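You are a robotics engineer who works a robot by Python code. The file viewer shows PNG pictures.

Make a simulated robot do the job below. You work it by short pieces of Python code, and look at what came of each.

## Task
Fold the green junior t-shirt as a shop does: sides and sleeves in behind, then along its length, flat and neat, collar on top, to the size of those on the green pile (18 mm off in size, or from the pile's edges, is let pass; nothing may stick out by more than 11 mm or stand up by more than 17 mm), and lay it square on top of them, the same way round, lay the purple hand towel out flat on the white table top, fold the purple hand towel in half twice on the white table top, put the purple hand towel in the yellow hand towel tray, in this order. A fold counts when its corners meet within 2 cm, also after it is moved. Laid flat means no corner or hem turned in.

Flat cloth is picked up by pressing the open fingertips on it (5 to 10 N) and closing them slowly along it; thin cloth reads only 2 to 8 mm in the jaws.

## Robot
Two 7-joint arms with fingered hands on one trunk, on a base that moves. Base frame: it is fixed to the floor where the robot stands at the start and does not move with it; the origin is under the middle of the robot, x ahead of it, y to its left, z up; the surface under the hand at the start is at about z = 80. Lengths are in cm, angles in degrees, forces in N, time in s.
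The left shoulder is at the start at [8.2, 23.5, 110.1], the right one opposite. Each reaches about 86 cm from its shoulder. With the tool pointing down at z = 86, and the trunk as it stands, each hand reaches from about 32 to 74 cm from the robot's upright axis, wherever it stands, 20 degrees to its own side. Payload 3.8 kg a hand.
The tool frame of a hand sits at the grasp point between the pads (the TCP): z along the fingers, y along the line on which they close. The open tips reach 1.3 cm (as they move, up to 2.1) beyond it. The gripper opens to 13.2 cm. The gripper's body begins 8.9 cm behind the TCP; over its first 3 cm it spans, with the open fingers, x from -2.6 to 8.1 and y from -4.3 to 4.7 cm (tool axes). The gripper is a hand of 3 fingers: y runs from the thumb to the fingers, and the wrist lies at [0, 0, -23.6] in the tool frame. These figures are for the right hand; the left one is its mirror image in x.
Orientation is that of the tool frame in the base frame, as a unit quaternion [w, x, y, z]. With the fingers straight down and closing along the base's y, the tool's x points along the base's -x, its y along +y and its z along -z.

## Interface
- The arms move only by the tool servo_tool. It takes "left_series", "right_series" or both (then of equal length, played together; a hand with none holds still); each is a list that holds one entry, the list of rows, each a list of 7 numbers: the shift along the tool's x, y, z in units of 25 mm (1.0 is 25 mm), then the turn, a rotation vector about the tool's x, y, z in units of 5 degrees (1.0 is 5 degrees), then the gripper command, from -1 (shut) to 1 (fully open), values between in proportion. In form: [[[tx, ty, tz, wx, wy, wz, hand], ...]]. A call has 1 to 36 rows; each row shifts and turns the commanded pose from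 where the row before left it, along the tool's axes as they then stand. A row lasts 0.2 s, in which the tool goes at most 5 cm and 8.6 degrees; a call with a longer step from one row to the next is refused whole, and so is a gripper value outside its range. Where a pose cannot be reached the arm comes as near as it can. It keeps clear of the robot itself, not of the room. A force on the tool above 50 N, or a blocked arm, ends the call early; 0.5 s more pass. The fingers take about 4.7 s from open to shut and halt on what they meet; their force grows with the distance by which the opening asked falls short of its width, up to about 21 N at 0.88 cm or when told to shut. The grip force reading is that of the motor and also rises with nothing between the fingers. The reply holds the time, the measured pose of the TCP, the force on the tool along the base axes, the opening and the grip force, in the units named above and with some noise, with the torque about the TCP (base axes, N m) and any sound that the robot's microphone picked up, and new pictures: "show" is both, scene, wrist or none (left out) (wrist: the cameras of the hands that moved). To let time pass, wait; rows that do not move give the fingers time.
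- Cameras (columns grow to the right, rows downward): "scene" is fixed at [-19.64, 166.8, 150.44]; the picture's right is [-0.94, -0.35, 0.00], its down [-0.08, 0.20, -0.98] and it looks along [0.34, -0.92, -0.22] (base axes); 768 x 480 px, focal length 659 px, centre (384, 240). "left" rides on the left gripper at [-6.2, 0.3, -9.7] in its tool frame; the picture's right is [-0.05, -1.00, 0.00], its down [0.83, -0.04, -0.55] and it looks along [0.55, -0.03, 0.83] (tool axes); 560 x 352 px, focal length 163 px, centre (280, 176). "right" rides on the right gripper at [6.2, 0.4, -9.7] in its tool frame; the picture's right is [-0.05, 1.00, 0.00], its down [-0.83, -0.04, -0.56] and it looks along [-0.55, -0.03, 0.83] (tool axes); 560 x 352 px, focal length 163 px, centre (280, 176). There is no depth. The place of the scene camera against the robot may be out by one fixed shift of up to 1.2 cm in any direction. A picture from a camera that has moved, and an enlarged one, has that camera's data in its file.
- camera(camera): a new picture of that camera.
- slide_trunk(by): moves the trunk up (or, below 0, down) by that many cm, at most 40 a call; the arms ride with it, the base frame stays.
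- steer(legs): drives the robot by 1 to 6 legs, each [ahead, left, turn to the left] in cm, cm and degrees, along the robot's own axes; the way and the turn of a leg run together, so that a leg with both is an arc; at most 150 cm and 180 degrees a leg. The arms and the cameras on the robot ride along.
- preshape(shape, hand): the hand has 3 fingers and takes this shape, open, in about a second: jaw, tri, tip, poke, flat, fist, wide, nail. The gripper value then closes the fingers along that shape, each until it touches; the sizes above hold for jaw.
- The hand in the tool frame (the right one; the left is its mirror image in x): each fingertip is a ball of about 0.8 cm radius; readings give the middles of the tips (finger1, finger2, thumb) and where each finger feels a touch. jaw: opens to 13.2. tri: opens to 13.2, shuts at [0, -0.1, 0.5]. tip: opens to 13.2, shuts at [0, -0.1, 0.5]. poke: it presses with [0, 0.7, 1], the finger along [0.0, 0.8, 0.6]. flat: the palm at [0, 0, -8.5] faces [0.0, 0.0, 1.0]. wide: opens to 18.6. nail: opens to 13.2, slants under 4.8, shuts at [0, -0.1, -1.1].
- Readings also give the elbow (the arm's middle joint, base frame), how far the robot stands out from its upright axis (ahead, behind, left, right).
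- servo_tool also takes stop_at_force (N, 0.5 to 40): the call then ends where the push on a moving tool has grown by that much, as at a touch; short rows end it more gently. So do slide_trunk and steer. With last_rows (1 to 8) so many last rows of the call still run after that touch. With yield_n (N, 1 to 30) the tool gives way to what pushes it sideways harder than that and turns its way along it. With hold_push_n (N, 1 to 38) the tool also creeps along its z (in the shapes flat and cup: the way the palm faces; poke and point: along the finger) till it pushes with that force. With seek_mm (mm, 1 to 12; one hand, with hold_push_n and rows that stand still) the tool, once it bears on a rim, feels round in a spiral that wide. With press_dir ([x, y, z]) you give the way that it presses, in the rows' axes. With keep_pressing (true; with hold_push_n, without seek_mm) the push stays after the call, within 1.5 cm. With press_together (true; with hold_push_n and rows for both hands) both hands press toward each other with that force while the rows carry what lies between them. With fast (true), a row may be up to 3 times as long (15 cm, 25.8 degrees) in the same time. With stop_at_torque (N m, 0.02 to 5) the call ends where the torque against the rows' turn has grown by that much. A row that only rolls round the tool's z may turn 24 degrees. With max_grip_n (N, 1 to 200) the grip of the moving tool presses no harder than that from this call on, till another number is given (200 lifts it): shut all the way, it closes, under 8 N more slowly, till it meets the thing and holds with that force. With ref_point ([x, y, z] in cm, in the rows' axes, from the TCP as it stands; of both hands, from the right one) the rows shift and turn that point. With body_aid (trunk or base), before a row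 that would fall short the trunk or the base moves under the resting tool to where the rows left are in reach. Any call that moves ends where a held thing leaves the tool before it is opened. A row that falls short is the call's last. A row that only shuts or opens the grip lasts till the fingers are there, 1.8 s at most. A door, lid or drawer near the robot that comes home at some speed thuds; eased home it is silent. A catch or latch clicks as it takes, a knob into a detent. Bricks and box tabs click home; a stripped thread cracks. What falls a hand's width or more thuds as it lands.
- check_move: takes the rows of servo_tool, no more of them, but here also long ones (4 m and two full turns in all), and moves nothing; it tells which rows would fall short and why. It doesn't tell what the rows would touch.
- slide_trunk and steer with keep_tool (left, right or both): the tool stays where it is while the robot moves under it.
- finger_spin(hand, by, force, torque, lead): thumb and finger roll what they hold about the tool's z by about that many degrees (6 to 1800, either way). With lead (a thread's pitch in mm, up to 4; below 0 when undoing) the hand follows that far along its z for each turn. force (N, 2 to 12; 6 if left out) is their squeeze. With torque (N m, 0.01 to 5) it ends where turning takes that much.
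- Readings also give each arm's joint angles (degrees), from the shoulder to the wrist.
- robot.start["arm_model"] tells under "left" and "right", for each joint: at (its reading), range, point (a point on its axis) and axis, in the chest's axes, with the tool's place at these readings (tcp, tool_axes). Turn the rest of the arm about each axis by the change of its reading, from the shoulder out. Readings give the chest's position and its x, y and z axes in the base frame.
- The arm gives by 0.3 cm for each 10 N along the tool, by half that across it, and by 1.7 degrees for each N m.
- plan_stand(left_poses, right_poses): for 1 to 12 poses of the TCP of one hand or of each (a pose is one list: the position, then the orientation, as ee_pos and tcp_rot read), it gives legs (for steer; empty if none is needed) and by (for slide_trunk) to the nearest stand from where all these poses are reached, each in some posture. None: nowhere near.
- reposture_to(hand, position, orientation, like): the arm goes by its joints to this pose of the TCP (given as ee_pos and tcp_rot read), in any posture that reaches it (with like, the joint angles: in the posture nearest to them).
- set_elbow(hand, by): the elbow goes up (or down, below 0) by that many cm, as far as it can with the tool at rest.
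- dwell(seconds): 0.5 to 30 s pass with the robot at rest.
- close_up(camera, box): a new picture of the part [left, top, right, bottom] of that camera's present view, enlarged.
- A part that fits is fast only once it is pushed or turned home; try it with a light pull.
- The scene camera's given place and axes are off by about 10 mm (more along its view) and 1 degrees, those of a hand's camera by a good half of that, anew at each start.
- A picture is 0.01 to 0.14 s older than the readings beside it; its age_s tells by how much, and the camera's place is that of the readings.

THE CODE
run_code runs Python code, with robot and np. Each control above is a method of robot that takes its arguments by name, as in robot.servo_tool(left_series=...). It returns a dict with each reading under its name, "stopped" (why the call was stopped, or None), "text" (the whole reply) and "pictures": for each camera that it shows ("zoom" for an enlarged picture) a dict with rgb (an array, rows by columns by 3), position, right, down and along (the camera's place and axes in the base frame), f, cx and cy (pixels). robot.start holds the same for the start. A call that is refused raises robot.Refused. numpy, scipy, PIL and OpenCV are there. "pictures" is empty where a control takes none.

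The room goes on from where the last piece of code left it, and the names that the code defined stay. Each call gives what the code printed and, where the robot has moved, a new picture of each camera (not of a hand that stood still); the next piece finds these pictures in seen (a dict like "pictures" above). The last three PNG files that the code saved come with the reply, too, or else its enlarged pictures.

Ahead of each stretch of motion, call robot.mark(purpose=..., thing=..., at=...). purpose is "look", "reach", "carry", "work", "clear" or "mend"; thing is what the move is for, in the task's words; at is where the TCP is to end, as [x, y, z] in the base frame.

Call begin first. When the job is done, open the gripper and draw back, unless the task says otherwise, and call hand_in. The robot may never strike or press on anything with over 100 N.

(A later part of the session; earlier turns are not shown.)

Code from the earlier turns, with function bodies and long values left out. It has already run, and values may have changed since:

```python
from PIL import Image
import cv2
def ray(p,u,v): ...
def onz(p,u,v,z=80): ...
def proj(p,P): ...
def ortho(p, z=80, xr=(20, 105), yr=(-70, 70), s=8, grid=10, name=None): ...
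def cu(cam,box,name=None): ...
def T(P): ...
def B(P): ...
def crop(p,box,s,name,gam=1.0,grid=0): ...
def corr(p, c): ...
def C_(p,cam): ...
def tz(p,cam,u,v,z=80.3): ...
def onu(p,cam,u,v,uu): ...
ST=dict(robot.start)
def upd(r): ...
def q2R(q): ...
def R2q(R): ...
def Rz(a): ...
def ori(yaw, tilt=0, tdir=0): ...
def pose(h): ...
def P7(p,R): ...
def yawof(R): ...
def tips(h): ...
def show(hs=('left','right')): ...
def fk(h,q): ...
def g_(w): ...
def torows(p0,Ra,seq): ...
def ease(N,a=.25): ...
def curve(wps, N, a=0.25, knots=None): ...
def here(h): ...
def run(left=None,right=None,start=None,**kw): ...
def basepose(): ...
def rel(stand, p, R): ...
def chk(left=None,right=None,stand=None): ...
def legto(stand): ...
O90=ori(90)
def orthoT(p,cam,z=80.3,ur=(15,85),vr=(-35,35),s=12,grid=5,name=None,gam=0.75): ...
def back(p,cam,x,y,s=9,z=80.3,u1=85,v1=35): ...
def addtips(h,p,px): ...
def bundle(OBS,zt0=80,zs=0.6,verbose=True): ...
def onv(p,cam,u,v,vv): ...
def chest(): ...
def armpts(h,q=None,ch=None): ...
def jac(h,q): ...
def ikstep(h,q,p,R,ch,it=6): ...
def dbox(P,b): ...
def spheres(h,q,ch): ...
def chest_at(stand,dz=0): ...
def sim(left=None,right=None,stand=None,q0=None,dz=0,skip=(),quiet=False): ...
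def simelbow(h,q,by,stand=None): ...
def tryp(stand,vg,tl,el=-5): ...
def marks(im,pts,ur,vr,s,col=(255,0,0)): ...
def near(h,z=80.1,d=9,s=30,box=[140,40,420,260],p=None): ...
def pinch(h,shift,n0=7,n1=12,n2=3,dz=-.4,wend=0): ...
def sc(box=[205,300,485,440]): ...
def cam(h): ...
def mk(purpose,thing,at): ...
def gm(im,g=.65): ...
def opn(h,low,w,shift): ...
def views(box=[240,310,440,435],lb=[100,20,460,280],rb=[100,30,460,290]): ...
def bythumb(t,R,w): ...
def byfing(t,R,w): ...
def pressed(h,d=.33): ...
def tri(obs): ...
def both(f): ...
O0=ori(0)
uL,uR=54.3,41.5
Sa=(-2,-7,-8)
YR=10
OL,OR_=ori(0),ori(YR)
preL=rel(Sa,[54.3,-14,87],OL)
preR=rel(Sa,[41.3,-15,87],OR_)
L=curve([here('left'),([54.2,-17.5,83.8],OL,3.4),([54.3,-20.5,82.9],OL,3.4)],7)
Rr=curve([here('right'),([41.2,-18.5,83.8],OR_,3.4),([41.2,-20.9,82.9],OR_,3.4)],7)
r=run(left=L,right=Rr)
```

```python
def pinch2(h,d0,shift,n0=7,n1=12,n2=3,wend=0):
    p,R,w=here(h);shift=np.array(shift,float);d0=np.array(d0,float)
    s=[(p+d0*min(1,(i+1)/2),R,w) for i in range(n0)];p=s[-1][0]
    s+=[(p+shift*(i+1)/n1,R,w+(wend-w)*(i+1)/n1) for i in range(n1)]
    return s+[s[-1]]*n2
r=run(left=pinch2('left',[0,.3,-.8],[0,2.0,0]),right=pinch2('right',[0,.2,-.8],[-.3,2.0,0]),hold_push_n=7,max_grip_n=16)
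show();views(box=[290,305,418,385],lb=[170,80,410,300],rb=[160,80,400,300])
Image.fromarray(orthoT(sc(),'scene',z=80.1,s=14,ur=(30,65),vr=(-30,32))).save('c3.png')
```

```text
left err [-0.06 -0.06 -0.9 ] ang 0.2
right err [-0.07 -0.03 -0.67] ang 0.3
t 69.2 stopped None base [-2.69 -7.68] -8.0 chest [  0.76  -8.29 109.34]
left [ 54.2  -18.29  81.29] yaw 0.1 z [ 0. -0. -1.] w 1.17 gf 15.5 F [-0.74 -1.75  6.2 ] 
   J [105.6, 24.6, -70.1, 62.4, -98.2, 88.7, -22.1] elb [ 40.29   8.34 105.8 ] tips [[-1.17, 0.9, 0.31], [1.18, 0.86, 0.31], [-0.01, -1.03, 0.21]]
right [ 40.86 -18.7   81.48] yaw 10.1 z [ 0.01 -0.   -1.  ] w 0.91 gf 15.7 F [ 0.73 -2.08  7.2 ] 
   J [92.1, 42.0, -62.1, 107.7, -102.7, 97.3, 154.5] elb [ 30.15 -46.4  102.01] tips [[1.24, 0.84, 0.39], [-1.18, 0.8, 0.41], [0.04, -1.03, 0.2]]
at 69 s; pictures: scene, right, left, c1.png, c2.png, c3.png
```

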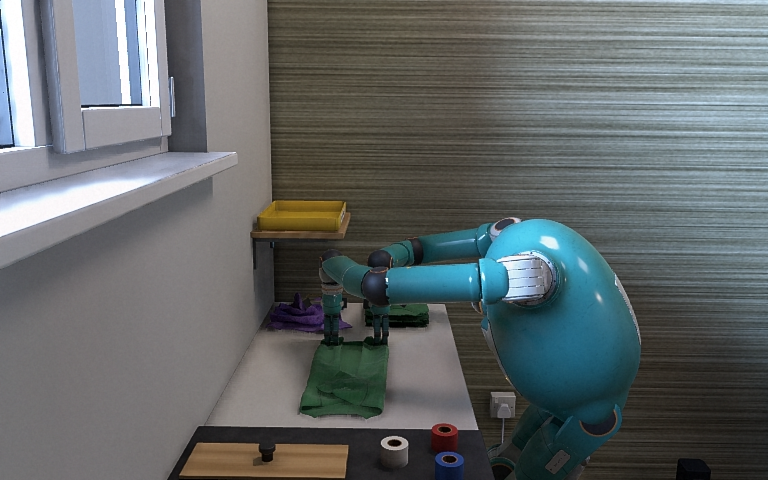

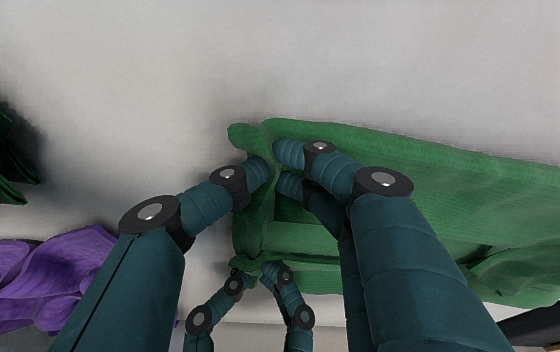

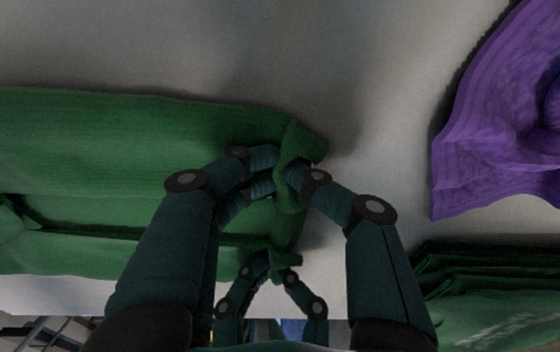

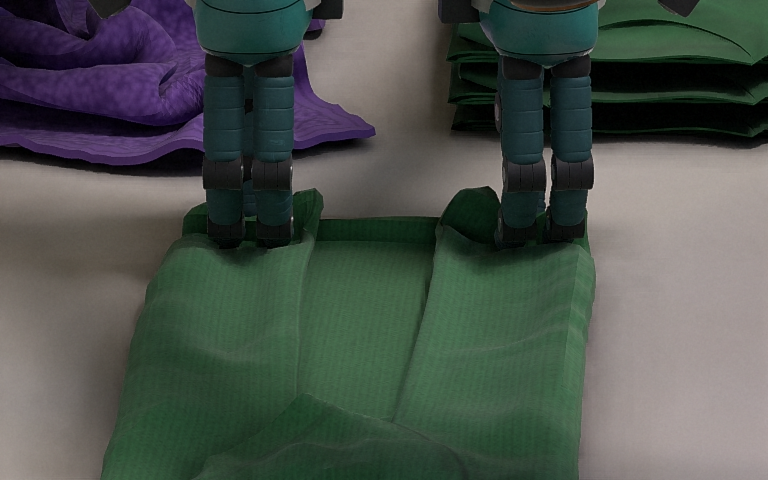

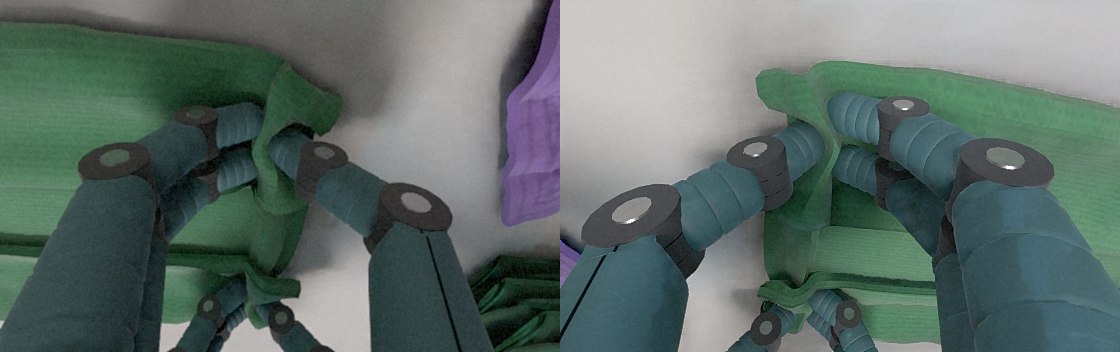

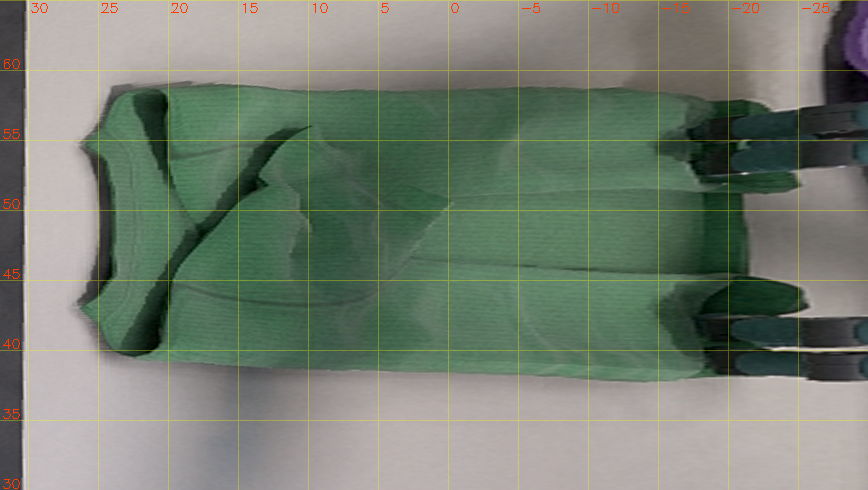

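```python
st={'left':pressed('left'),'right':pressed('right')}
def arc1(h,yaw):
    p=st[h][0]
    return curve([st[h],(p+[0,1.2,4],ori(yaw,2,-90),0),(p+[.1,4.6,10],ori(yaw,5,-90),0),(np.array([p[0]+.2,p[1]+10,96.3]),ori(yaw,8,-90),0)],14)
L=arc1('left',0);Rr=arc1('right',YR);sim(left=L,right=Rr)
mk('work','green junior t-shirt, fold hem up to the collar',[55,21.8,84])
r=run(left=L,right=Rr,start=st);show();cu('scene',[270,270,470,425],'c1.png')
if not r['stopped'] and min(ST['left_width'],ST['right_width'])>.2:
    b=basepose();r=upd(robot.steer(legs=[legto((b[0]+.4,b[1]+19,b[2]))]));print(r['stopped']);show()
    cu('scene',[270,270,470,425],'c2.png')
```

```text
left ikerr 0.0 q [109.  48. -58.  82. -87.  97. -22.] elb [ 40.42  20.31 112.05] {'shelf': (5.3, 2, 'fore')} 
    qmin [106.  25. -70.  63. -98.  89. -22.] qmax [109.  48. -58.  82. -87.  97. -21.]
right ikerr 0.0 q [124.  28. -71.  90. -81. 103. 161.] elb [ 33.79 -34.26 116.58] {} 
    qmin [  92.   28.  -71.   90. -103.   97.  155.] qmax [124.  42. -61. 108. -81. 104. 162.]
  arm-arm (4.7, 12, 'fore', 'fore')
left err [0.04 0.05 0.05] ang 0.3
right err [ 0.1  -0.04  0.05] ang 0.3
t 72.5 stopped None base [-2.69 -7.68] -8.0 chest [  0.77  -8.26 109.51]
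left [54.45 -8.24 96.35] yaw -0.0 z [-0.   -0.13 -0.99] w 0.78 gf 16.0 F [-0.32 -0.31 -0.3 ] 
   J [108.9, 47.6, -58.8, 82.1, -86.5, 97.6, -22.6] elb [ 40.44  20.2  112.2 ] tips [[-1.16, 0.87, 0.46], [1.27, 1.04, 0.32], [-0.03, -0.78, 0.22]]
right [41.16 -8.75 96.35] yaw 10.1 z [-0.   -0.14 -0.99] w 0.83 gf 16.5 F [ 0.26  0.12 -0.2 ] 
   J [128.3, 29.6, -77.9, 89.7, -75.7, 97.0, 159.7] elb [ 33.17 -34.33 119.4 ] tips [[1.24, 0.84, 0.39], [-1.18, 0.8, 0.41], [0.04, -0.86, 0.23]]
None
t 75.2 stopped None base [-2.09 11.52] -7.8 chest [  1.27  10.87 109.5 ]
left [54.98 10.91 96.31] yaw -0.1 z [-0.   -0.13 -0.99] w 0.78 gf 16.0 F [-0.32 -0.31 -0.1 ] 
   J [108.9, 47.6, -58.8, 82.0, -86.6, 97.6, -22.7] elb [ 40.97  39.47 112.2 ] tips [[-1.16, 0.87, 0.46], [1.27, 1.04, 0.32], [-0.03, -0.78, 0.22]]
right [41.67 10.36 96.31] yaw 10.1 z [-0.   -0.14 -0.99] w 0.83 gf 15.9 F [ 0.18 -0.38  0.2 ] 
   J [128.3, 29.6, -78.0, 89.7, -75.7, 97.0, 159.7] elb [ 33.67 -15.12 119.4 ] tips [[1.24, 0.84, 0.39], [-1.18, 0.8, 0.41], [0.04, -0.86, 0.23]]
at 75 s; pictures: scene, right, left, c1.png, c2.png
```

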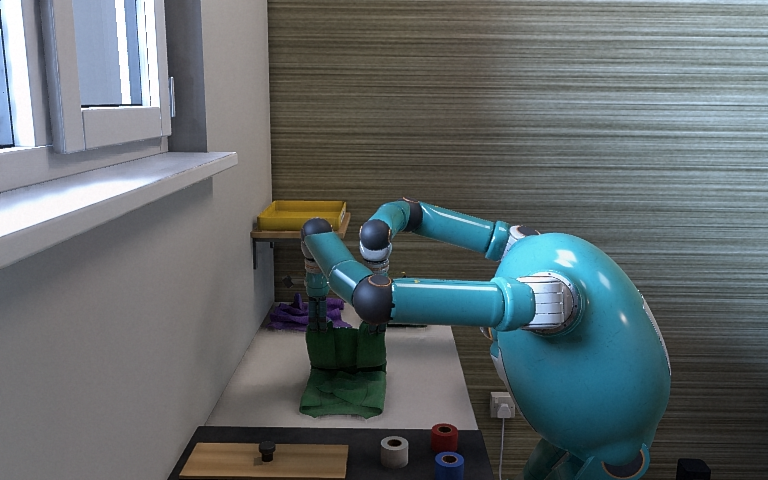

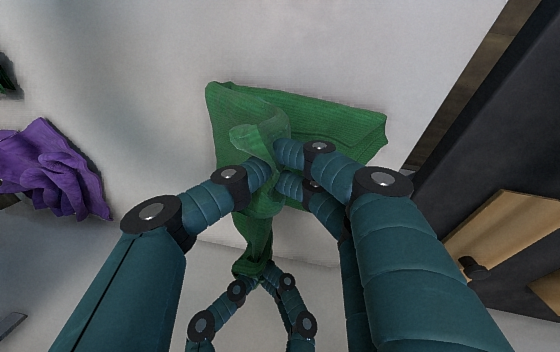

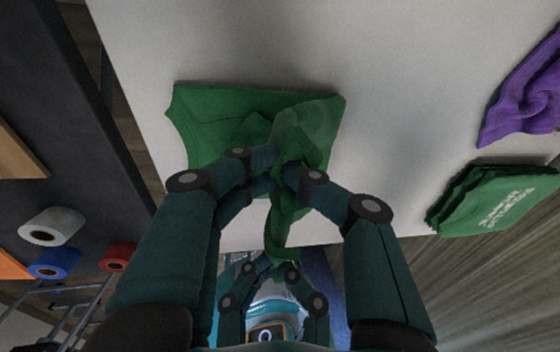

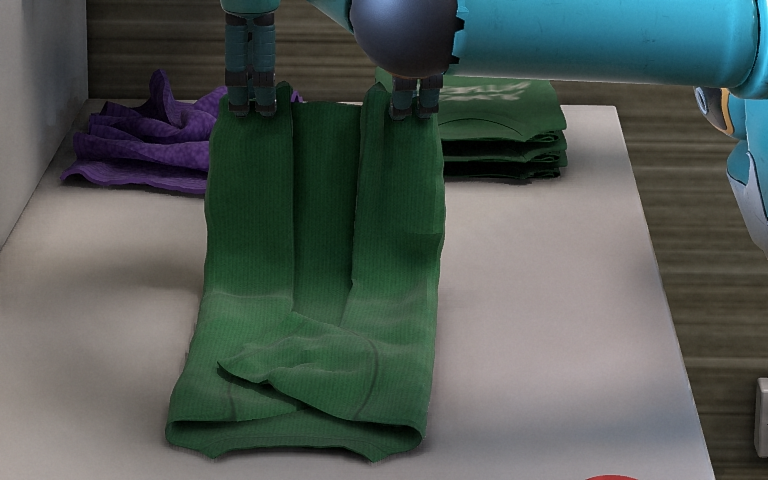

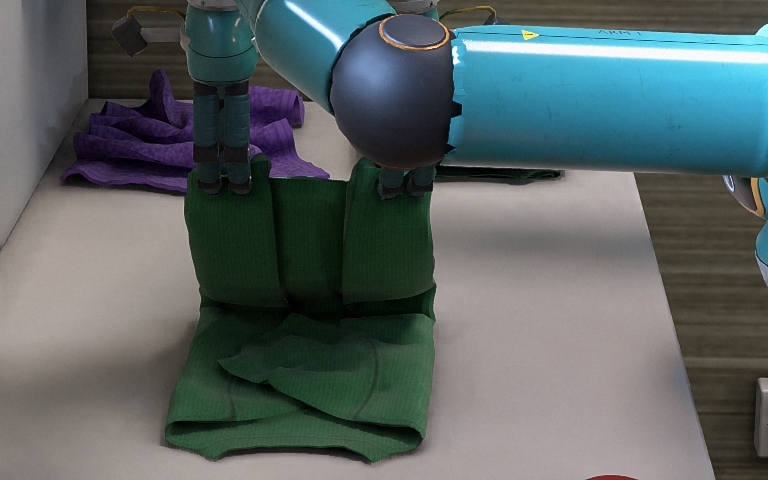

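```python
def arc2(h,yaw,u):
    p=pose(h)[0];dv=0 if h=='left' else -.4
    return curve([here(h),([u,15.8+dv,92.3],ori(yaw,11,-90),0),([u,19.6+dv,87.8],ori(yaw,15,-90),0),([u,21.2+dv,84.6],ori(yaw,18,-90),0)],14)
L=arc2('left',0,55.1);Rr=arc2('right',YR,41.7);sim(left=L,right=Rr);r=chk(left=L,right=Rr)
if 'every row is in reach' in r['text']:
    r=run(left=L,right=Rr);show();views(box=[275,335,415,430],lb=[60,40,480,300],rb=[80,40,500,300])
    Image.fromarray(np.hstack([orthoT(cam('left'),'left',z=81,s=16,ur=(33,65),vr=(-4,32),grid=2),orthoT(cam('right'),'right',z=81,s=16,ur=(33,65),vr=(-4,32),grid=2)])).save('c3.png')
```

```text
left ikerr 0.0 q [ 86.  65. -54.  94. -87.  79. -35.] elb [ 35.87  51.37 105.66] {} 
    qmin [ 86.  48. -59.  82. -87.  79. -35.] qmax [109.  65. -54.  94. -87.  97. -23.]
right ikerr 0.0 q [126.  -1. -89.  59. -82.  96. 157.] elb [ 32.05   0.32 112.52] {} 
    qmin [126.  -1. -89.  59. -82.  96. 157.] qmax [128.  29. -78.  89. -76.  97. 161.]
  arm-arm (3.5, 12, 'fore', 'fore')
every row is in reach
left fingertips at the last pose, as now bent (base frame): [[45.4, 39.9, 83.9], [43.1, 39.2, 83.9], [44.8, 38.0, 84.6]]
right fingertips at the last pose, as now bent (base frame): [[30.6, 33.8, 84.0], [32.7, 35.0, 83.9], [32.5, 33.1, 84.7]]
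left err [-0.04  0.15  0.01] ang 0.2
right err [-0.01  0.08 -0.05] ang 0.3
t 78.8 stopped None base [-2.08 11.56] -7.8 chest [  1.27  11.   109.52]
left [55.06 21.35 84.61] yaw 0.2 z [ 0.   -0.31 -0.95] w 0.78 gf 16.3 F [-0.45 -0.37  0.3 ] 
   J [85.4, 64.8, -54.0, 94.6, -86.9, 78.9, -34.9] elb [ 35.88  51.51 105.49] tips [[-1.16, 0.87, 0.46], [1.27, 1.04, 0.32], [-0.03, -0.78, 0.22]]
right [41.69 20.88 84.55] yaw 10.6 z [-0.   -0.31 -0.95] w 0.83 gf 16.0 F [ 0.06 -0.13 -0.3 ] 
   J [125.3, -0.7, -88.2, 59.1, -82.1, 96.2, 156.5] elb [ 32.     0.49 112.3 ] tips [[1.24, 0.84, 0.39], [-1.18, 0.8, 0.41], [0.04, -0.86, 0.23]]
at 79 s; pictures: scene, right, left, c1.png, c2.png, c3.png
```

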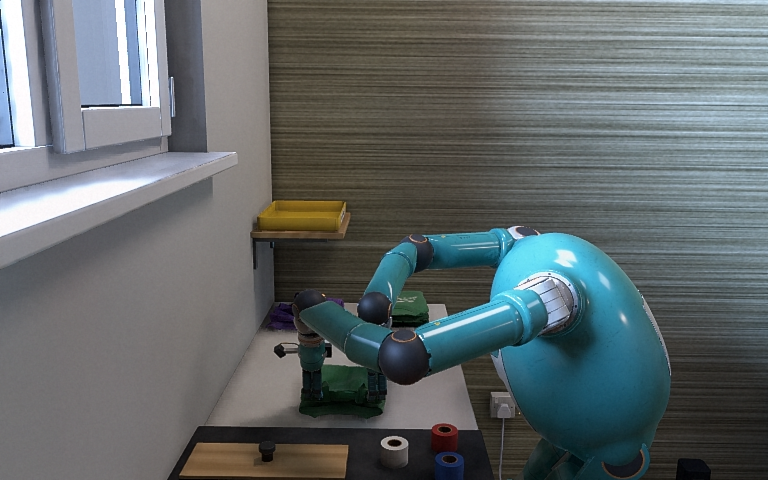

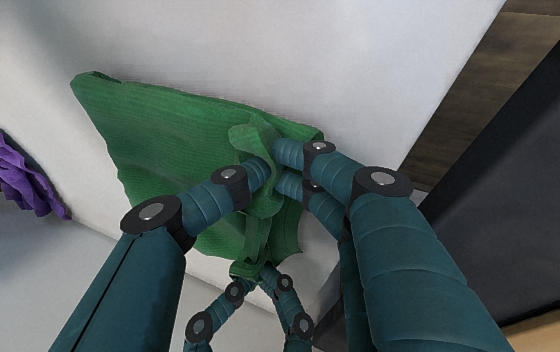

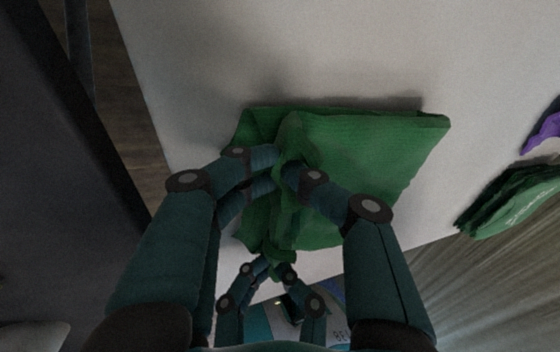

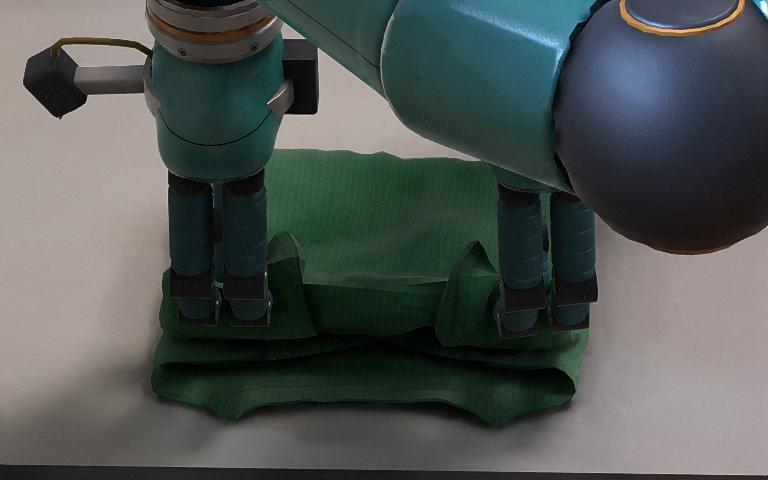

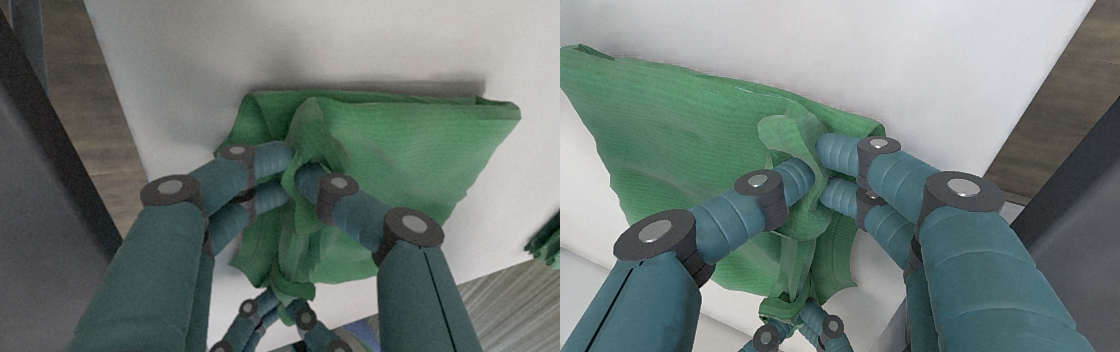

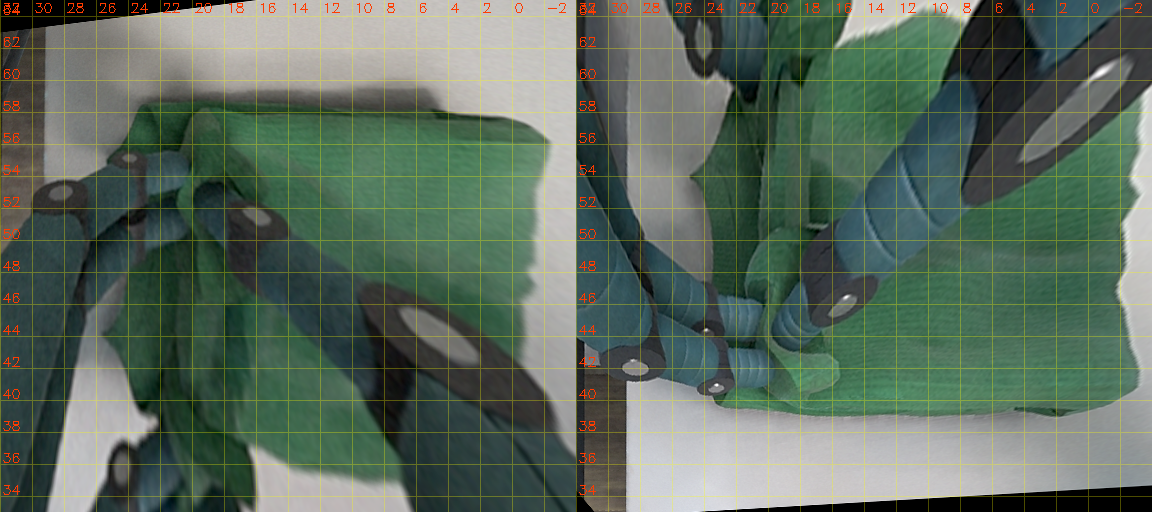

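```python
mk('clear','green junior t-shirt, let go of hem',[55,21.3,85])
def rel3(h,yaw,u,dv):
    p,R,_=here(h)
    return curve([(p,R,0),(p+[0,.2,-.2],R,1.0),bythumb([u,18.3+dv,85.3],ori(yaw,16,-90),3.0),bythumb([u,16.8+dv,84.8],ori(yaw,6,-90),5.5)],13,knots=[0,.5,2,3.2])
r=run(left=rel3('left',0,54.8,0),right=rel3('right',YR,42.3,-.3));show();views(box=[275,335,415,430],lb=[120,60,440,300],rb=[120,60,440,300]);print(tips('left'),tips('right'))
```

```text
left err [ 0.04 -0.03  0.01] ang 0.4
right err [0.01 0.02 0.08] ang 0.3
t 81.9 stopped None base [-2.08 11.56] -7.8 chest [  1.27  11.02 109.52]
left [54.84 20.39 84.83] yaw -0.0 z [ 0.   -0.11 -0.99] w 5.42 gf 0.1 F [0.13 0.06 0.  ] 
   J [92.6, 59.0, -59.6, 92.9, -92.5, 88.1, -28.4] elb [ 38.13  47.73 106.61] tips [[-1.21, 3.55, 0.55], [1.21, 3.44, 0.48], [0.04, -3.67, 0.34]]
right [41.68 20.08 84.91] yaw 10.1 z [ 0.   -0.1  -0.99] w 5.41 gf 0.0 F [-0.42 -0.27 -0.1 ] 
   J [122.3, 11.1, -84.6, 75.3, -83.6, 86.7, 161.2] elb [ 34.11  -6.02 112.81] tips [[1.2, 3.57, 0.56], [-1.22, 3.53, 0.49], [-0.03, -3.56, 0.37]]
[[56.05 23.86 83.89]
 [53.63 23.76 83.97]
 [54.8  16.71 84.9 ]] [[39.88 23.31 84.  ]
 [42.27 23.7  84.04]
 [42.33 16.57 84.91]]
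at 82 s; pictures: scene, right, left, c1.png, c2.png
```

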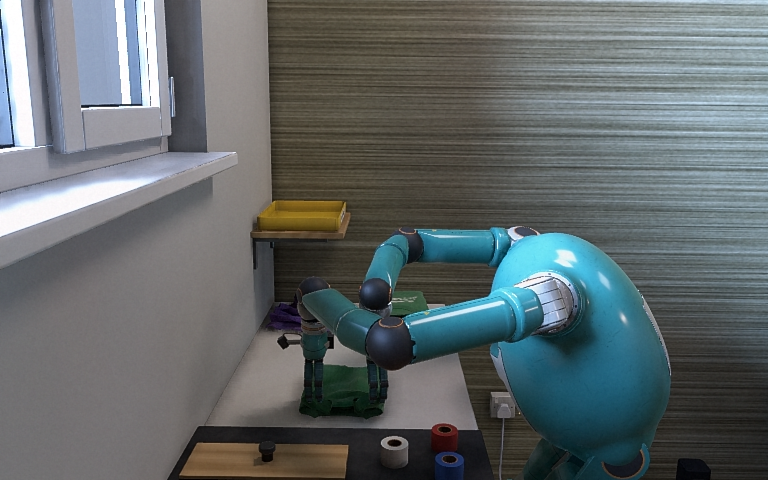

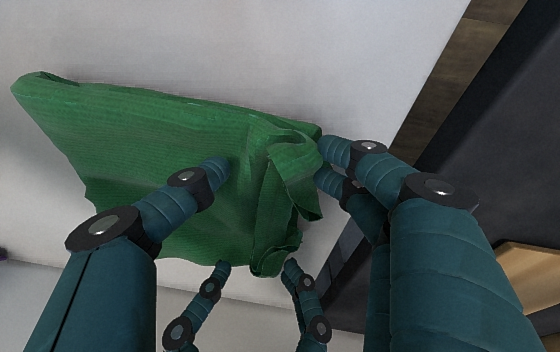

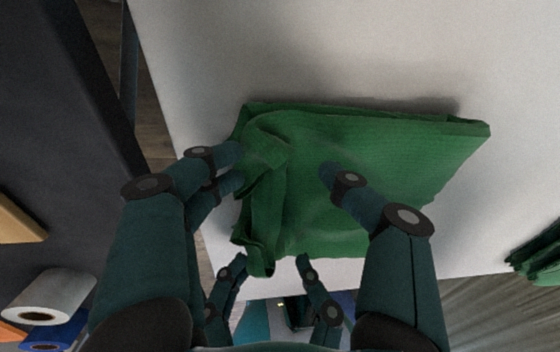

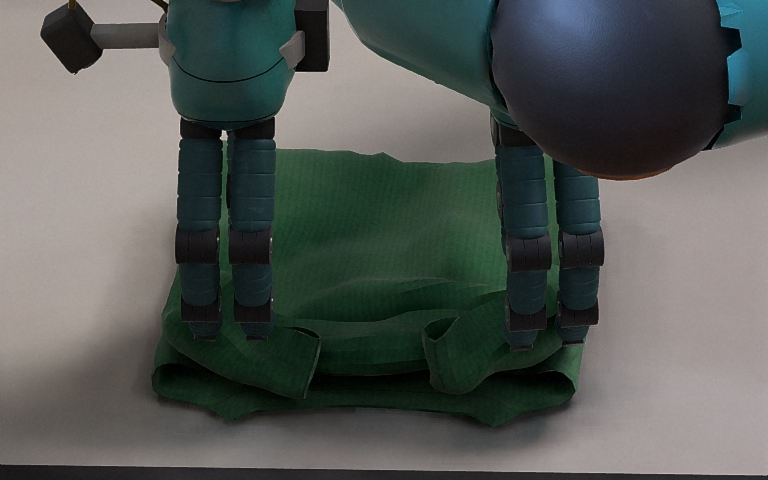

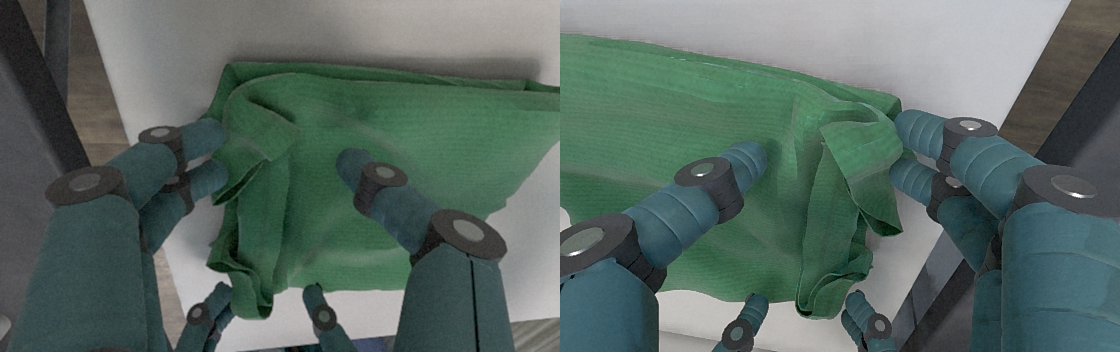

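```python
mk('work','green junior t-shirt, brush the hem flat',[48,31,86])
def sw(h,yaw,u,dv):
    return curve([here(h),bythumb([u,18+dv,83.9],ori(yaw,6,90),5.4),bythumb([u,22+dv,83.6],ori(yaw,12,90),5),bythumb([u,26.8+dv,82.9],ori(yaw,14,90),4.5),bythumb([u,27.8+dv,86],ori(yaw,14,90),4.5)],22,knots=[0,1,2.4,4,4.8])
L=sw('left',0,54.4,0);Rr=sw('right',YR,42.9,0);sim(left=L,right=Rr);r=chk(left=L,right=Rr)
if 'every row is in reach' in r['text']:
    r=run(left=L,right=Rr);show();views(box=[275,335,415,430],lb=[220,40,560,300],rb=[0,40,340,300])
```

```text
left ikerr 0.0 q [ 98.  65. -67.  95. -97. 102. -30.] elb [ 37.36  49.58 109.98] {} 
    qmin [ 93.  55. -68.  91. -99.  88. -30.] qmax [ 98.  65. -60.  95. -93. 102. -25.]
right ikerr 0.0 q [121.   6. -78.  68. -83.  73. 158.] elb [ 33.6   -3.61 111.63] {} 
    qmin [118.   6. -85.  68. -85.  70. 158.] qmax [122.  17. -78.  81. -83.  86. 161.]
  arm-arm (2.8, 21, 'fore', 'fore')
every row is in reach
left fingertips at the last pose, as now bent (base frame): [[40.6, 51.1, 87.5], [38.3, 50.3, 87.5], [41.8, 44.2, 85.9]]
right fingertips at the last pose, as now bent (base frame): [[26.6, 45.7, 87.4], [28.6, 46.9, 87.5], [31.1, 40.4, 85.9]]
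left err [-0.05 -0.03  0.04] ang 0.2
right err [ 0.   -0.05  0.02] ang 0.4
t 87.1 stopped None base [-2.08 11.56] -7.8 chest [  1.27  11.   109.52]
left [54.35 30.68 87.18] yaw 0.1 z [-0.    0.24 -0.97] w 4.61 gf 0.1 F [-0.07 -0.19 -0.2 ] 
   J [97.8, 64.6, -66.1, 95.3, -96.8, 102.7, -29.9] elb [ 37.37  49.49 109.92] tips [[-1.23, 3.1, 0.45], [1.2, 3.06, 0.56], [-0.02, -3.13, 0.4]]
right [42.37 30.62 87.15] yaw 10.3 z [-0.01  0.24 -0.97] w 4.62 gf 0.1 F [-0.31 -0.85 -0.1 ] 
   J [120.0, 5.9, -76.8, 67.0, -84.4, 74.2, 157.8] elb [ 33.59  -3.62 111.11] tips [[1.21, 3.09, 0.48], [-1.11, 3.1, 0.54], [-0.12, -3.16, 0.44]]
at 88 s; pictures: scene, right, left, c1.png, c2.png
```

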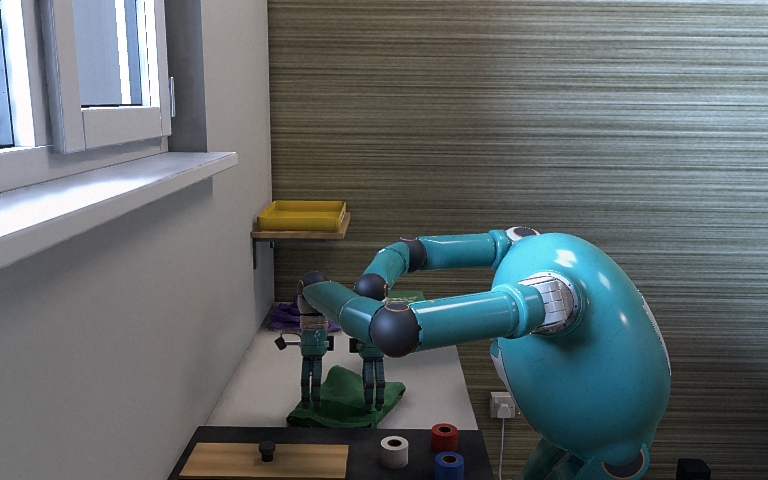

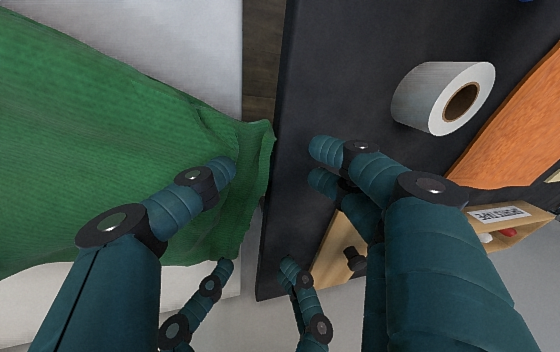

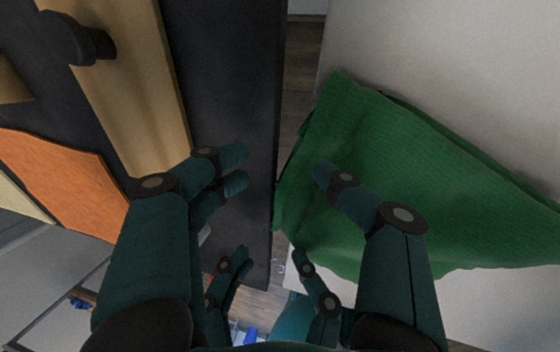

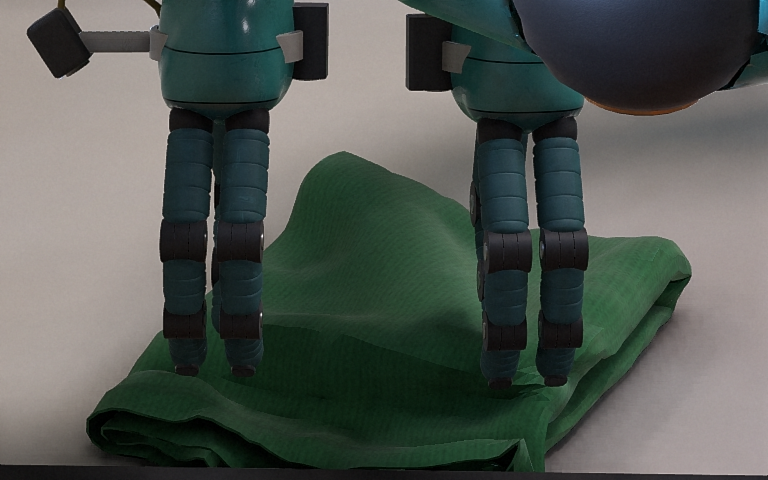

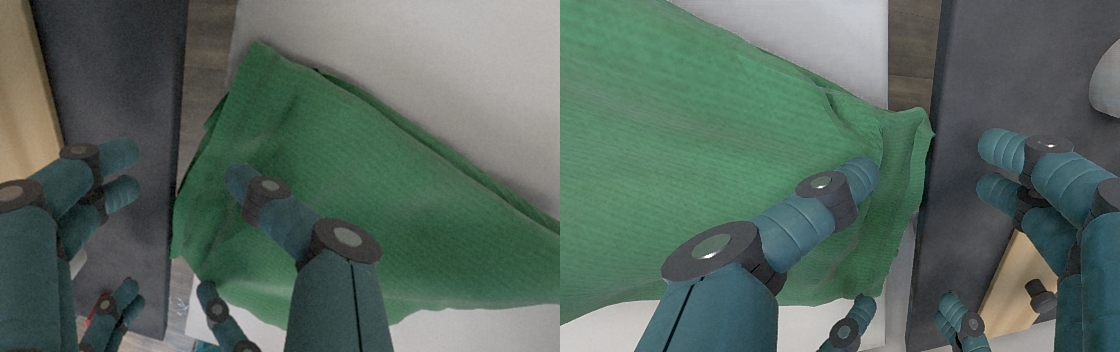

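```python
pL,pR,pS=cam('left'),cam('right'),cu('scene',[270,340,420,435])
kw=dict(ur=(28,68),vr=(-2,38),s=15,grid=5)
Image.fromarray(np.hstack([orthoT(pL,'left',z=82,**kw),orthoT(pR,'right',z=82,**kw)])).save('c1.png')
crop(pS,[0,100,768,480],1.6,'c2.png',.55,40)
l=cu('left',[240,60,420,290]);rr=cu('right',[160,90,320,290])
Image.fromarray(np.hstack([cv2.resize(gm(l['rgb'][:,100:460],.55),None,fx=1.8,fy=1.8),cv2.resize(gm(rr['rgb'][:,100:460],.55),None,fx=1.8,fy=1.8)])).save('c3.png')
```

```text
at 89 s; pictures: c1.png, c2.png, c3.png
```

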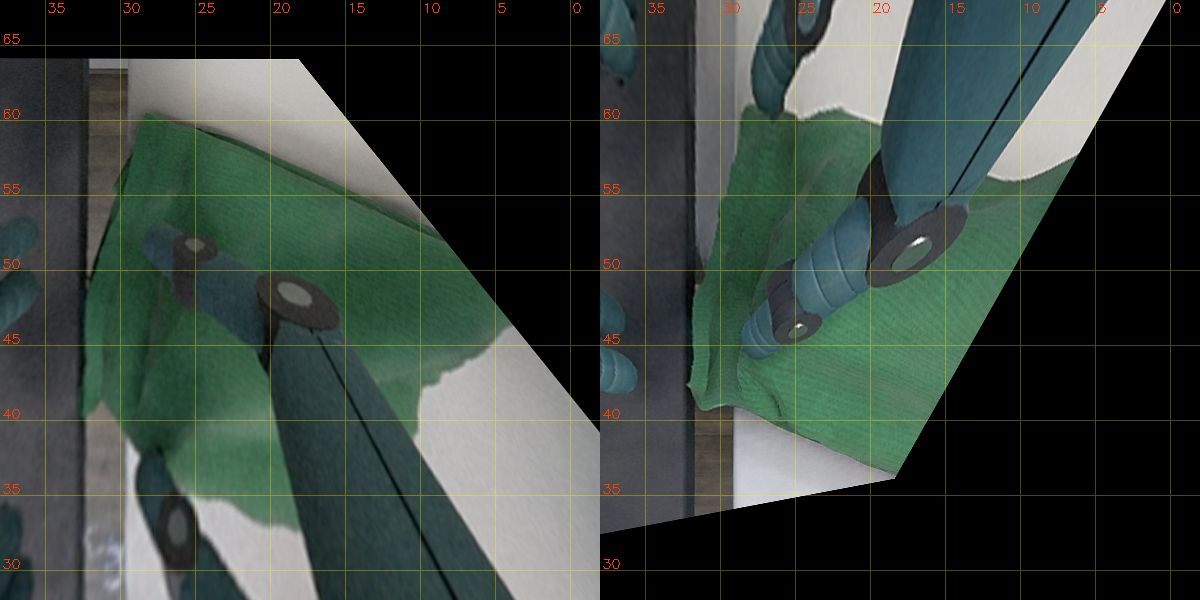

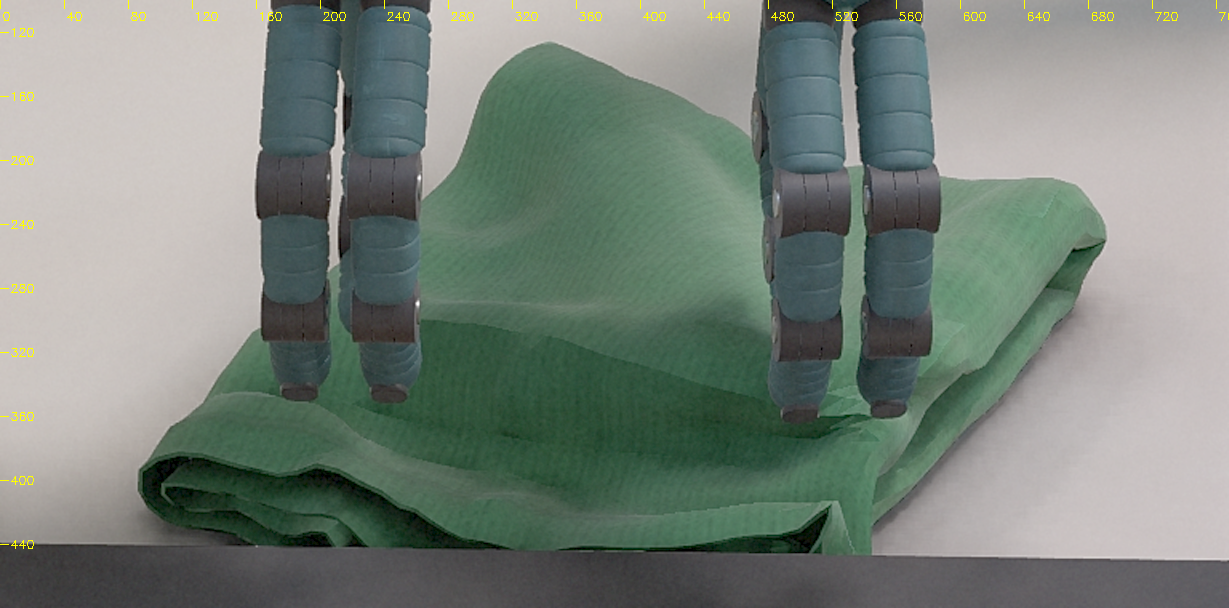

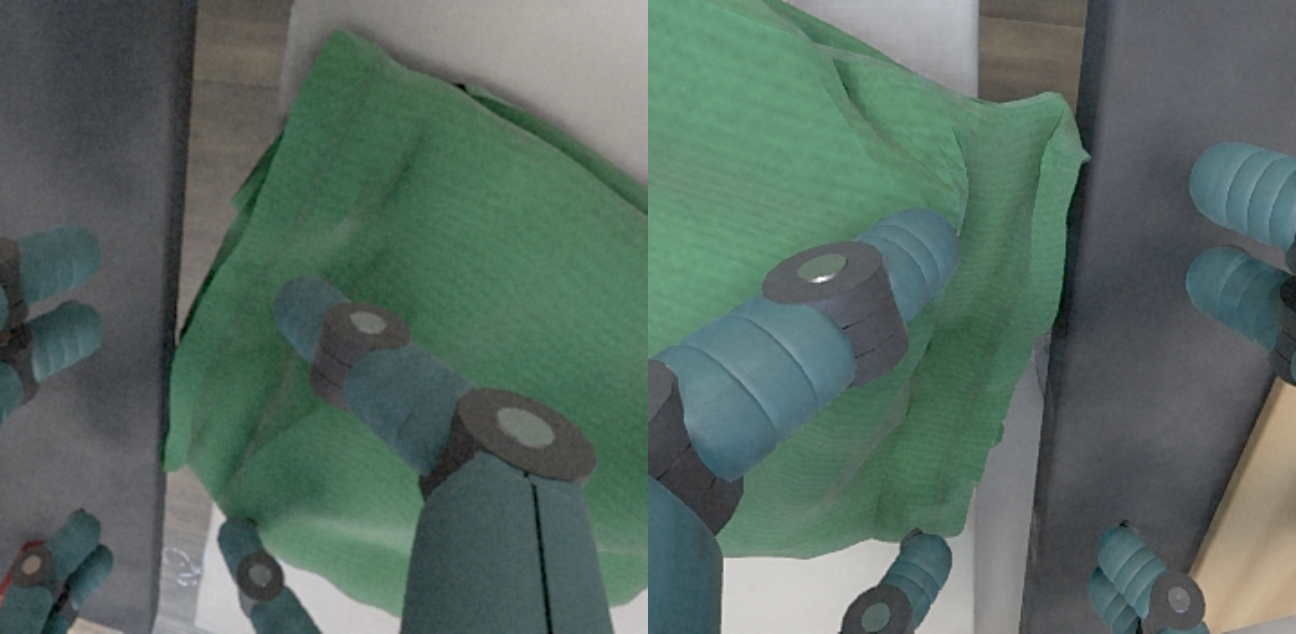

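```python
Sc=(-12,8,4)
a=np.radians(-22);e_len=np.array([-np.sin(a),np.cos(a),0]);e_w=np.array([np.cos(a),np.sin(a),0])
c0=np.array([41.5,10,0])   # middle of the fold edge, rough
O158=ori(158)
tL=c0-6*e_w+9*e_len;tR=c0+6*e_w+9*e_len
print(tL,tR)
preL=rel(Sc,tL+[-1,3,93],O158);preR=rel(Sc,tR+[1,-3,93],O158);print(preL[0],preR[0])
L=curve([here('left'),([56,28,92],ori(40),5),([52,21,93],ori(90),6),(*preL,6.5)],26);Rr=curve([here('right'),([41,14,92],ori(50),5),([49,-2,93],ori(95),6),(*preR,6.5)],26)
o=sim(left=L,right=Rr)
o=sim(left=curve([(tL+[-1,3,93],O158,6),(tL+[0,0,82.5],O158,6)],6),right=curve([(tR+[1,-3,93],O158,6),(tR+[0,0,82.5],O158,6)],6),stand=Sc,q0=o)
def rigid(c_a,ang_a,c_b,ang_b,off,z,N,w,tilt=0):
    s=ease(N);out=[]
    for t in s:
        c=np.array(c_a)*(1-t)+np.array(c_b)*t;an=ang_a*(1-t)+ang_b*t
        p=Rz(an)@np.array([off[0],off[1],0])+[c[0],c[1],z];out.append((p,ori(180+an),w))
    return out
o=sim(left=rigid(c0[:2],-22,(14.5,8),-90,(-6,9),82.5,16,6),right=rigid(c0[:2],-22,(14.5,8),-90,(6,9),82.5,16,6),stand=Sc,q0=o)
Sd=(-36,8,0)
def hp(v): return curve([([0,v,88],O90,6),([6,v,86],ori(90,50,0),6),([9,v,81.5],ori(90,88,0),5),([17,v,81.5],ori(90,88,0),5)],14)
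o=sim(left=hp(14),right=hp(2),stand=Sd,q0=o,skip=('table',))
def lf(v): return curve([([17,v,81.5],ori(90,88,0),0),([18,v,92],ori(90,60,0),0),([20,v,102],ori(90,25,0),0),([21,v,111],ori(90,5,0),0)],14)
o=sim(left=lf(14),right=lf(2),stand=Sd,q0=o,skip=('table',))
```

```text
[39.31 20.59  0.  ] [50.43 16.1   0.  ]
[50.35 16.53 93.  ] [61.05  3.58 93.  ]
left ikerr 0.0 q [105.  55. -61.  98. -87. 100. 131.] elb [ 39.81  44.03 111.35] {} 
    qmin [ 98.  55. -66.  91. -97.  99. -29.] qmax [105.  67. -58.  99. -87. 103. 131.]
right ikerr 0.0 q [121.  19. -75.  34. -87.  95. -23.] elb [ 34.67 -10.24 113.97] {} 
    qmin [115.   6. -77.  34. -87.  74. -23.] qmax [122.  48. -73.  99. -81.  95. 157.]
  arm-arm (2.8, 0, 'fore', 'fore')
left ikerr 0.0 q [ 97.  48. -67.  95. -97.  91. 132.] elb [ 23.4   45.93 105.97] {} 
    qmin [ 97.  48. -67.  95. -97.  91. 131.] qmax [104.  55. -61.  98. -88.  99. 132.]
right ikerr 0.0 q [114.  11. -77.  29. -89.  86. -22.] elb [ 27.59  -3.08 108.32] {} 
    qmin [114.  11. -77.  29. -89.  86. -23.] qmax [121.  18. -75.  35. -87.  94. -21.]
  arm-arm (3.3, 5, 'fore', 'fore')
left ikerr 0.0 q [ 98.  44. -71. 124. -98.  92.  97.] elb [ 24.23  43.91 105.5 ] {} 
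    qmin [ 96.  44. -71.  95. -98.  91.  97.] qmax [ 98.  51. -67. 124. -97.  92. 131.]
right ikerr 0.0 q [103.  54. -78. 131. -96.  85. 103.] elb [ 27.41 -27.48 109.26] {} 
    qmin [103.  12. -78.  32. -96.  84. -20.] qmax [113.  54. -77. 131. -89.  86. 103.]
  arm-arm (3.5, 0, 'fore', 'fore')
left ikerr 4.4 q [ 121.   10. -144.  113. -162.  112.  167.] elb [  3.    21.47 109.65] {} 
    qmin [ 102.    5. -144.  113. -162.   95.  100.] qmax [123.  50. -65. 144. -90. 115. 171.]
right ikerr 4.1 q [ 121.    9. -144.  112. -162.  112.  167.] elb [  2.71  -5.59 109.71] {} 
    qmin [ 110.    5. -144.  112. -162.   88.  100.] qmax [124.  51. -73. 143. -88. 115. 171.]
  arm-arm (3.9, 9, 'wrist', 'wrist')
left ikerr 0.0 q [ 154.   43. -112.   66.  -48.   87.   46.] elb [ -3.28  33.88 132.02] {} 
    qmin [ 122.   11. -143.   66. -162.   49.   46.] qmax [ 160.   50. -112.  130.  -48.  111.  166.]
right ikerr 0.0 q [ 154.   41. -112.   65.  -48.   88.   46.] elb [ -3.38 -17.72 131.89] {} 
    qmin [ 122.   10. -143.   65. -162.   49.   46.] qmax [ 160.   48. -112.  129.  -48.  111.  166.]
  arm-arm (4.2, 0, 'fore', 'fore')
at 89 s; pictures: none, as the robot has not moved
```

```python
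qd={'left':np.array([98,44,-71,124,-98,92,97.]),'right':np.array([103,54,-78,131,-96,85,103.])}
for su,dz,tl in((-42,-15,85),(-42,-25,85),(-48,-20,85),(-48,-28,88),(-42,-15,70)):
    print('=====',su,dz,tl)
    Sd=(su,8,0);u0=su+36
    def hp(v): return curve([([u0,v,88+dz],O90,6),([u0+12,v,84+dz*.3],ori(90,45,0),6),([10,v,81.5],ori(90,tl,0),5),([17,v,81.5],ori(90,tl,0),5)],20)
    o=sim(left=hp(14),right=hp(2),stand=Sd,q0=qd,dz=dz,skip=('table',))
```

```text
===== -42 -15 85
left ikerr 0.0 q [ 145.   26. -139.  123. -158.   93.  158.] elb [ -5.49  26.35 110.79] {} 
    qmin [ 102.   25. -139.  123. -159.   93.  100.] qmax [146.  52. -65. 140. -90. 108. 160.]
right ikerr 0.0 q [ 146.   25. -139.  122. -158.   92.  158.] elb [ -5.8  -10.33 110.8 ] {} 
    qmin [ 110.   24. -139.  122. -159.   88.   99.] qmax [146.  53. -73. 139. -87. 108. 159.]
  arm-arm (4.2, 0, 'fore', 'fore')
===== -42 -25 85
left ikerr 0.0 q [ 152.   42. -127.  128. -156.   88.  139.] elb [ -8.15  34.3  105.49] {} 
    qmin [ 102.   42. -127.  127. -157.   88.  100.] qmax [152.  54. -63. 141. -89. 108. 139.]
right ikerr 0.0 q [ 151.   41. -126.  127. -155.   88.  139.] elb [ -8.31 -18.37 105.39] {} 
    qmin [ 110.   41. -126.  127. -157.   88.   99.] qmax [151.  55. -72. 141. -87. 107. 139.]
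  arm-arm (4.2, 0, 'fore', 'fore')
===== -48 -20 85
left ikerr 0.8 q [ 149.   33. -138.  115. -159.   80.  149.] elb [-12.55  29.66 108.34] {} 
    qmin [ 102.   33. -138.  115. -164.   80.  100.] qmax [149.  52. -64. 136. -89. 104. 149.]
right ikerr 0.3 q [ 149.   32. -138.  114. -159.   79.  149.] elb [-12.82 -13.55 108.33] {} 
    qmin [ 110.   32. -138.  114. -164.   79.   99.] qmax [149.  53. -73. 135. -87. 100. 149.]
  arm-arm (4.2, 0, 'fore', 'fore')
===== -48 -28 88
left ikerr 0.1 q [ 152.   43. -129.  116. -158.   79.  137.] elb [-14.32  34.53 102.69] {} 
    qmin [ 102.   43. -129.  116. -164.   79.  100.] qmax [152.  55. -62. 135. -89. 103. 137.]
right ikerr 0.0 q [ 153.   41. -130.  116. -158.   78.  137.] elb [-14.63 -18.23 102.85] {} 
    qmin [ 110.   41. -130.  116. -163.   78.   99.] qmax [153.  55. -70. 134. -87. 101. 137.]
  arm-arm (4.2, 0, 'fore', 'fore')
===== -42 -15 70
left ikerr 0.0 q [ 132.   47. -112.  125. -155.   86.  126.] elb [ -4.24  38.63 106.55] {} 
    qmin [ 102.   47. -112.  125. -158.   86.  100.] qmax [132.  52. -65. 138. -89. 105. 126.]
right ikerr 0.0 q [ 132.   46. -113.  124. -155.   85.  126.] elb [ -4.45 -22.53 106.68] {} 
    qmin [ 110.   46. -113.  124. -157.   85.   99.] qmax [132.  53. -73. 137. -87. 104. 126.]
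  arm-arm (4.2, 0, 'fore', 'fore')
at 89 s; pictures: none, as the robot has not moved
```

```python
for su,dz,tl in((-36,0,68),(-42,0,68),(-40,-8,70)):
    print('=====',su,dz,tl)
    Sd=(su,8,0);u0=su+38
    def hp(v): return curve([([u0,v,88+dz],O90,6),([u0+8,v,85+dz*.3],ori(90,40,0),6),([12,v,81.5],ori(90,tl,0),5),([17,v,81.5],ori(90,tl,0),5),([17,v,84],ori(90,tl,0),0)],20)
    o=sim(left=hp(14),right=hp(2),stand=Sd,q0=qd,dz=dz,skip=('table',))
    def lf(v): return curve([([17,v,84],ori(90,tl,0),0),([18,v,93],ori(90,50,0),0),([19,v,102],ori(90,25,0),0),([19,v,110],ori(90,10,0),0)],14)
    o=sim(left=lf(14),right=lf(2),stand=Sd,q0=o,dz=dz,skip=('table',))
    r=chk(left=[(x[0]-[0,0,dz],x[1],x[2]) for x in [([u0,14,88+dz],O90,6),([12,14,81.5],ori(90,tl,0),5),([17,14,81.5],ori(90,tl,0),5),([19,14,110],ori(90,10,0),0)]],right=[(x[0]-[0,0,dz],x[1],x[2]) for x in [([u0,2,88+dz],O90,6),([12,2,81.5],ori(90,tl,0),5),([17,2,81.5],ori(90,tl,0),5),([19,2,110],ori(90,10,0),0)]],stand=Sd)
```

```text
===== -36 0 68
left ikerr 0.0 q [ 134.   22. -137.  125. -155.   90.  160.] elb [  2.82  25.45 119.39] {} 
    qmin [ 100.   20. -138.  122. -162.   90.   96.] qmax [134.  51. -65. 135. -90. 104. 160.]
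right ikerr 0.0 q [ 135.   21. -137.  124. -155.   89.  160.] elb [  2.51  -9.49 119.45] {} 
    qmin [ 105.   19. -137.  121. -161.   87.   95.] qmax [135.  52. -74. 135. -87. 103. 160.]
  arm-arm (4.2, 0, 'fore', 'fore')
left ikerr 0.0 q [ 157.   48. -112.   80.  -53.   80.   54.] elb [ -4.84  36.49 133.31] {} 
    qmin [ 135.   23. -136.   80. -154.   49.   54.] qmax [ 160.   51. -112.  128.  -53.   89.  159.]
right ikerr 0.0 q [ 157.   47. -112.   79.  -53.   80.   53.] elb [ -4.98 -20.34 133.27] {} 
    qmin [ 136.   22. -136.   79. -154.   48.   53.] qmax [ 160.   50. -112.  128.  -53.   88.  159.]
  arm-arm (4.2, 0, 'fore', 'fore')
Traceback (most recent call last):
  File "code54", line 9, in <module>
    r=chk(left=[(x[0]-[0,0,dz],x[1],x[2]) for x in [([u0,14,88+dz],O90,6),([12,14,81.5],ori(90,tl,0),5),([17,14,81.5],ori(90,tl,0),5),([19,14,110],ori(90,10,0),0)]],right=[(x[0]-[0,0,dz],x[1],x[2]) for x in [([u0,2,88+dz],O90,6),([12,2,81.5],ori(90,tl,0),5),([17,2,81.5],ori(90,tl,0),5),([19,2,110],ori(90,10,0),0)]],stand=Sd)
                 ~~~~^~~~~~~~~
TypeError: unsupported operand type(s) for -: 'list' and 'list'
at 89 s; pictures: none, as the robot has not moved
```

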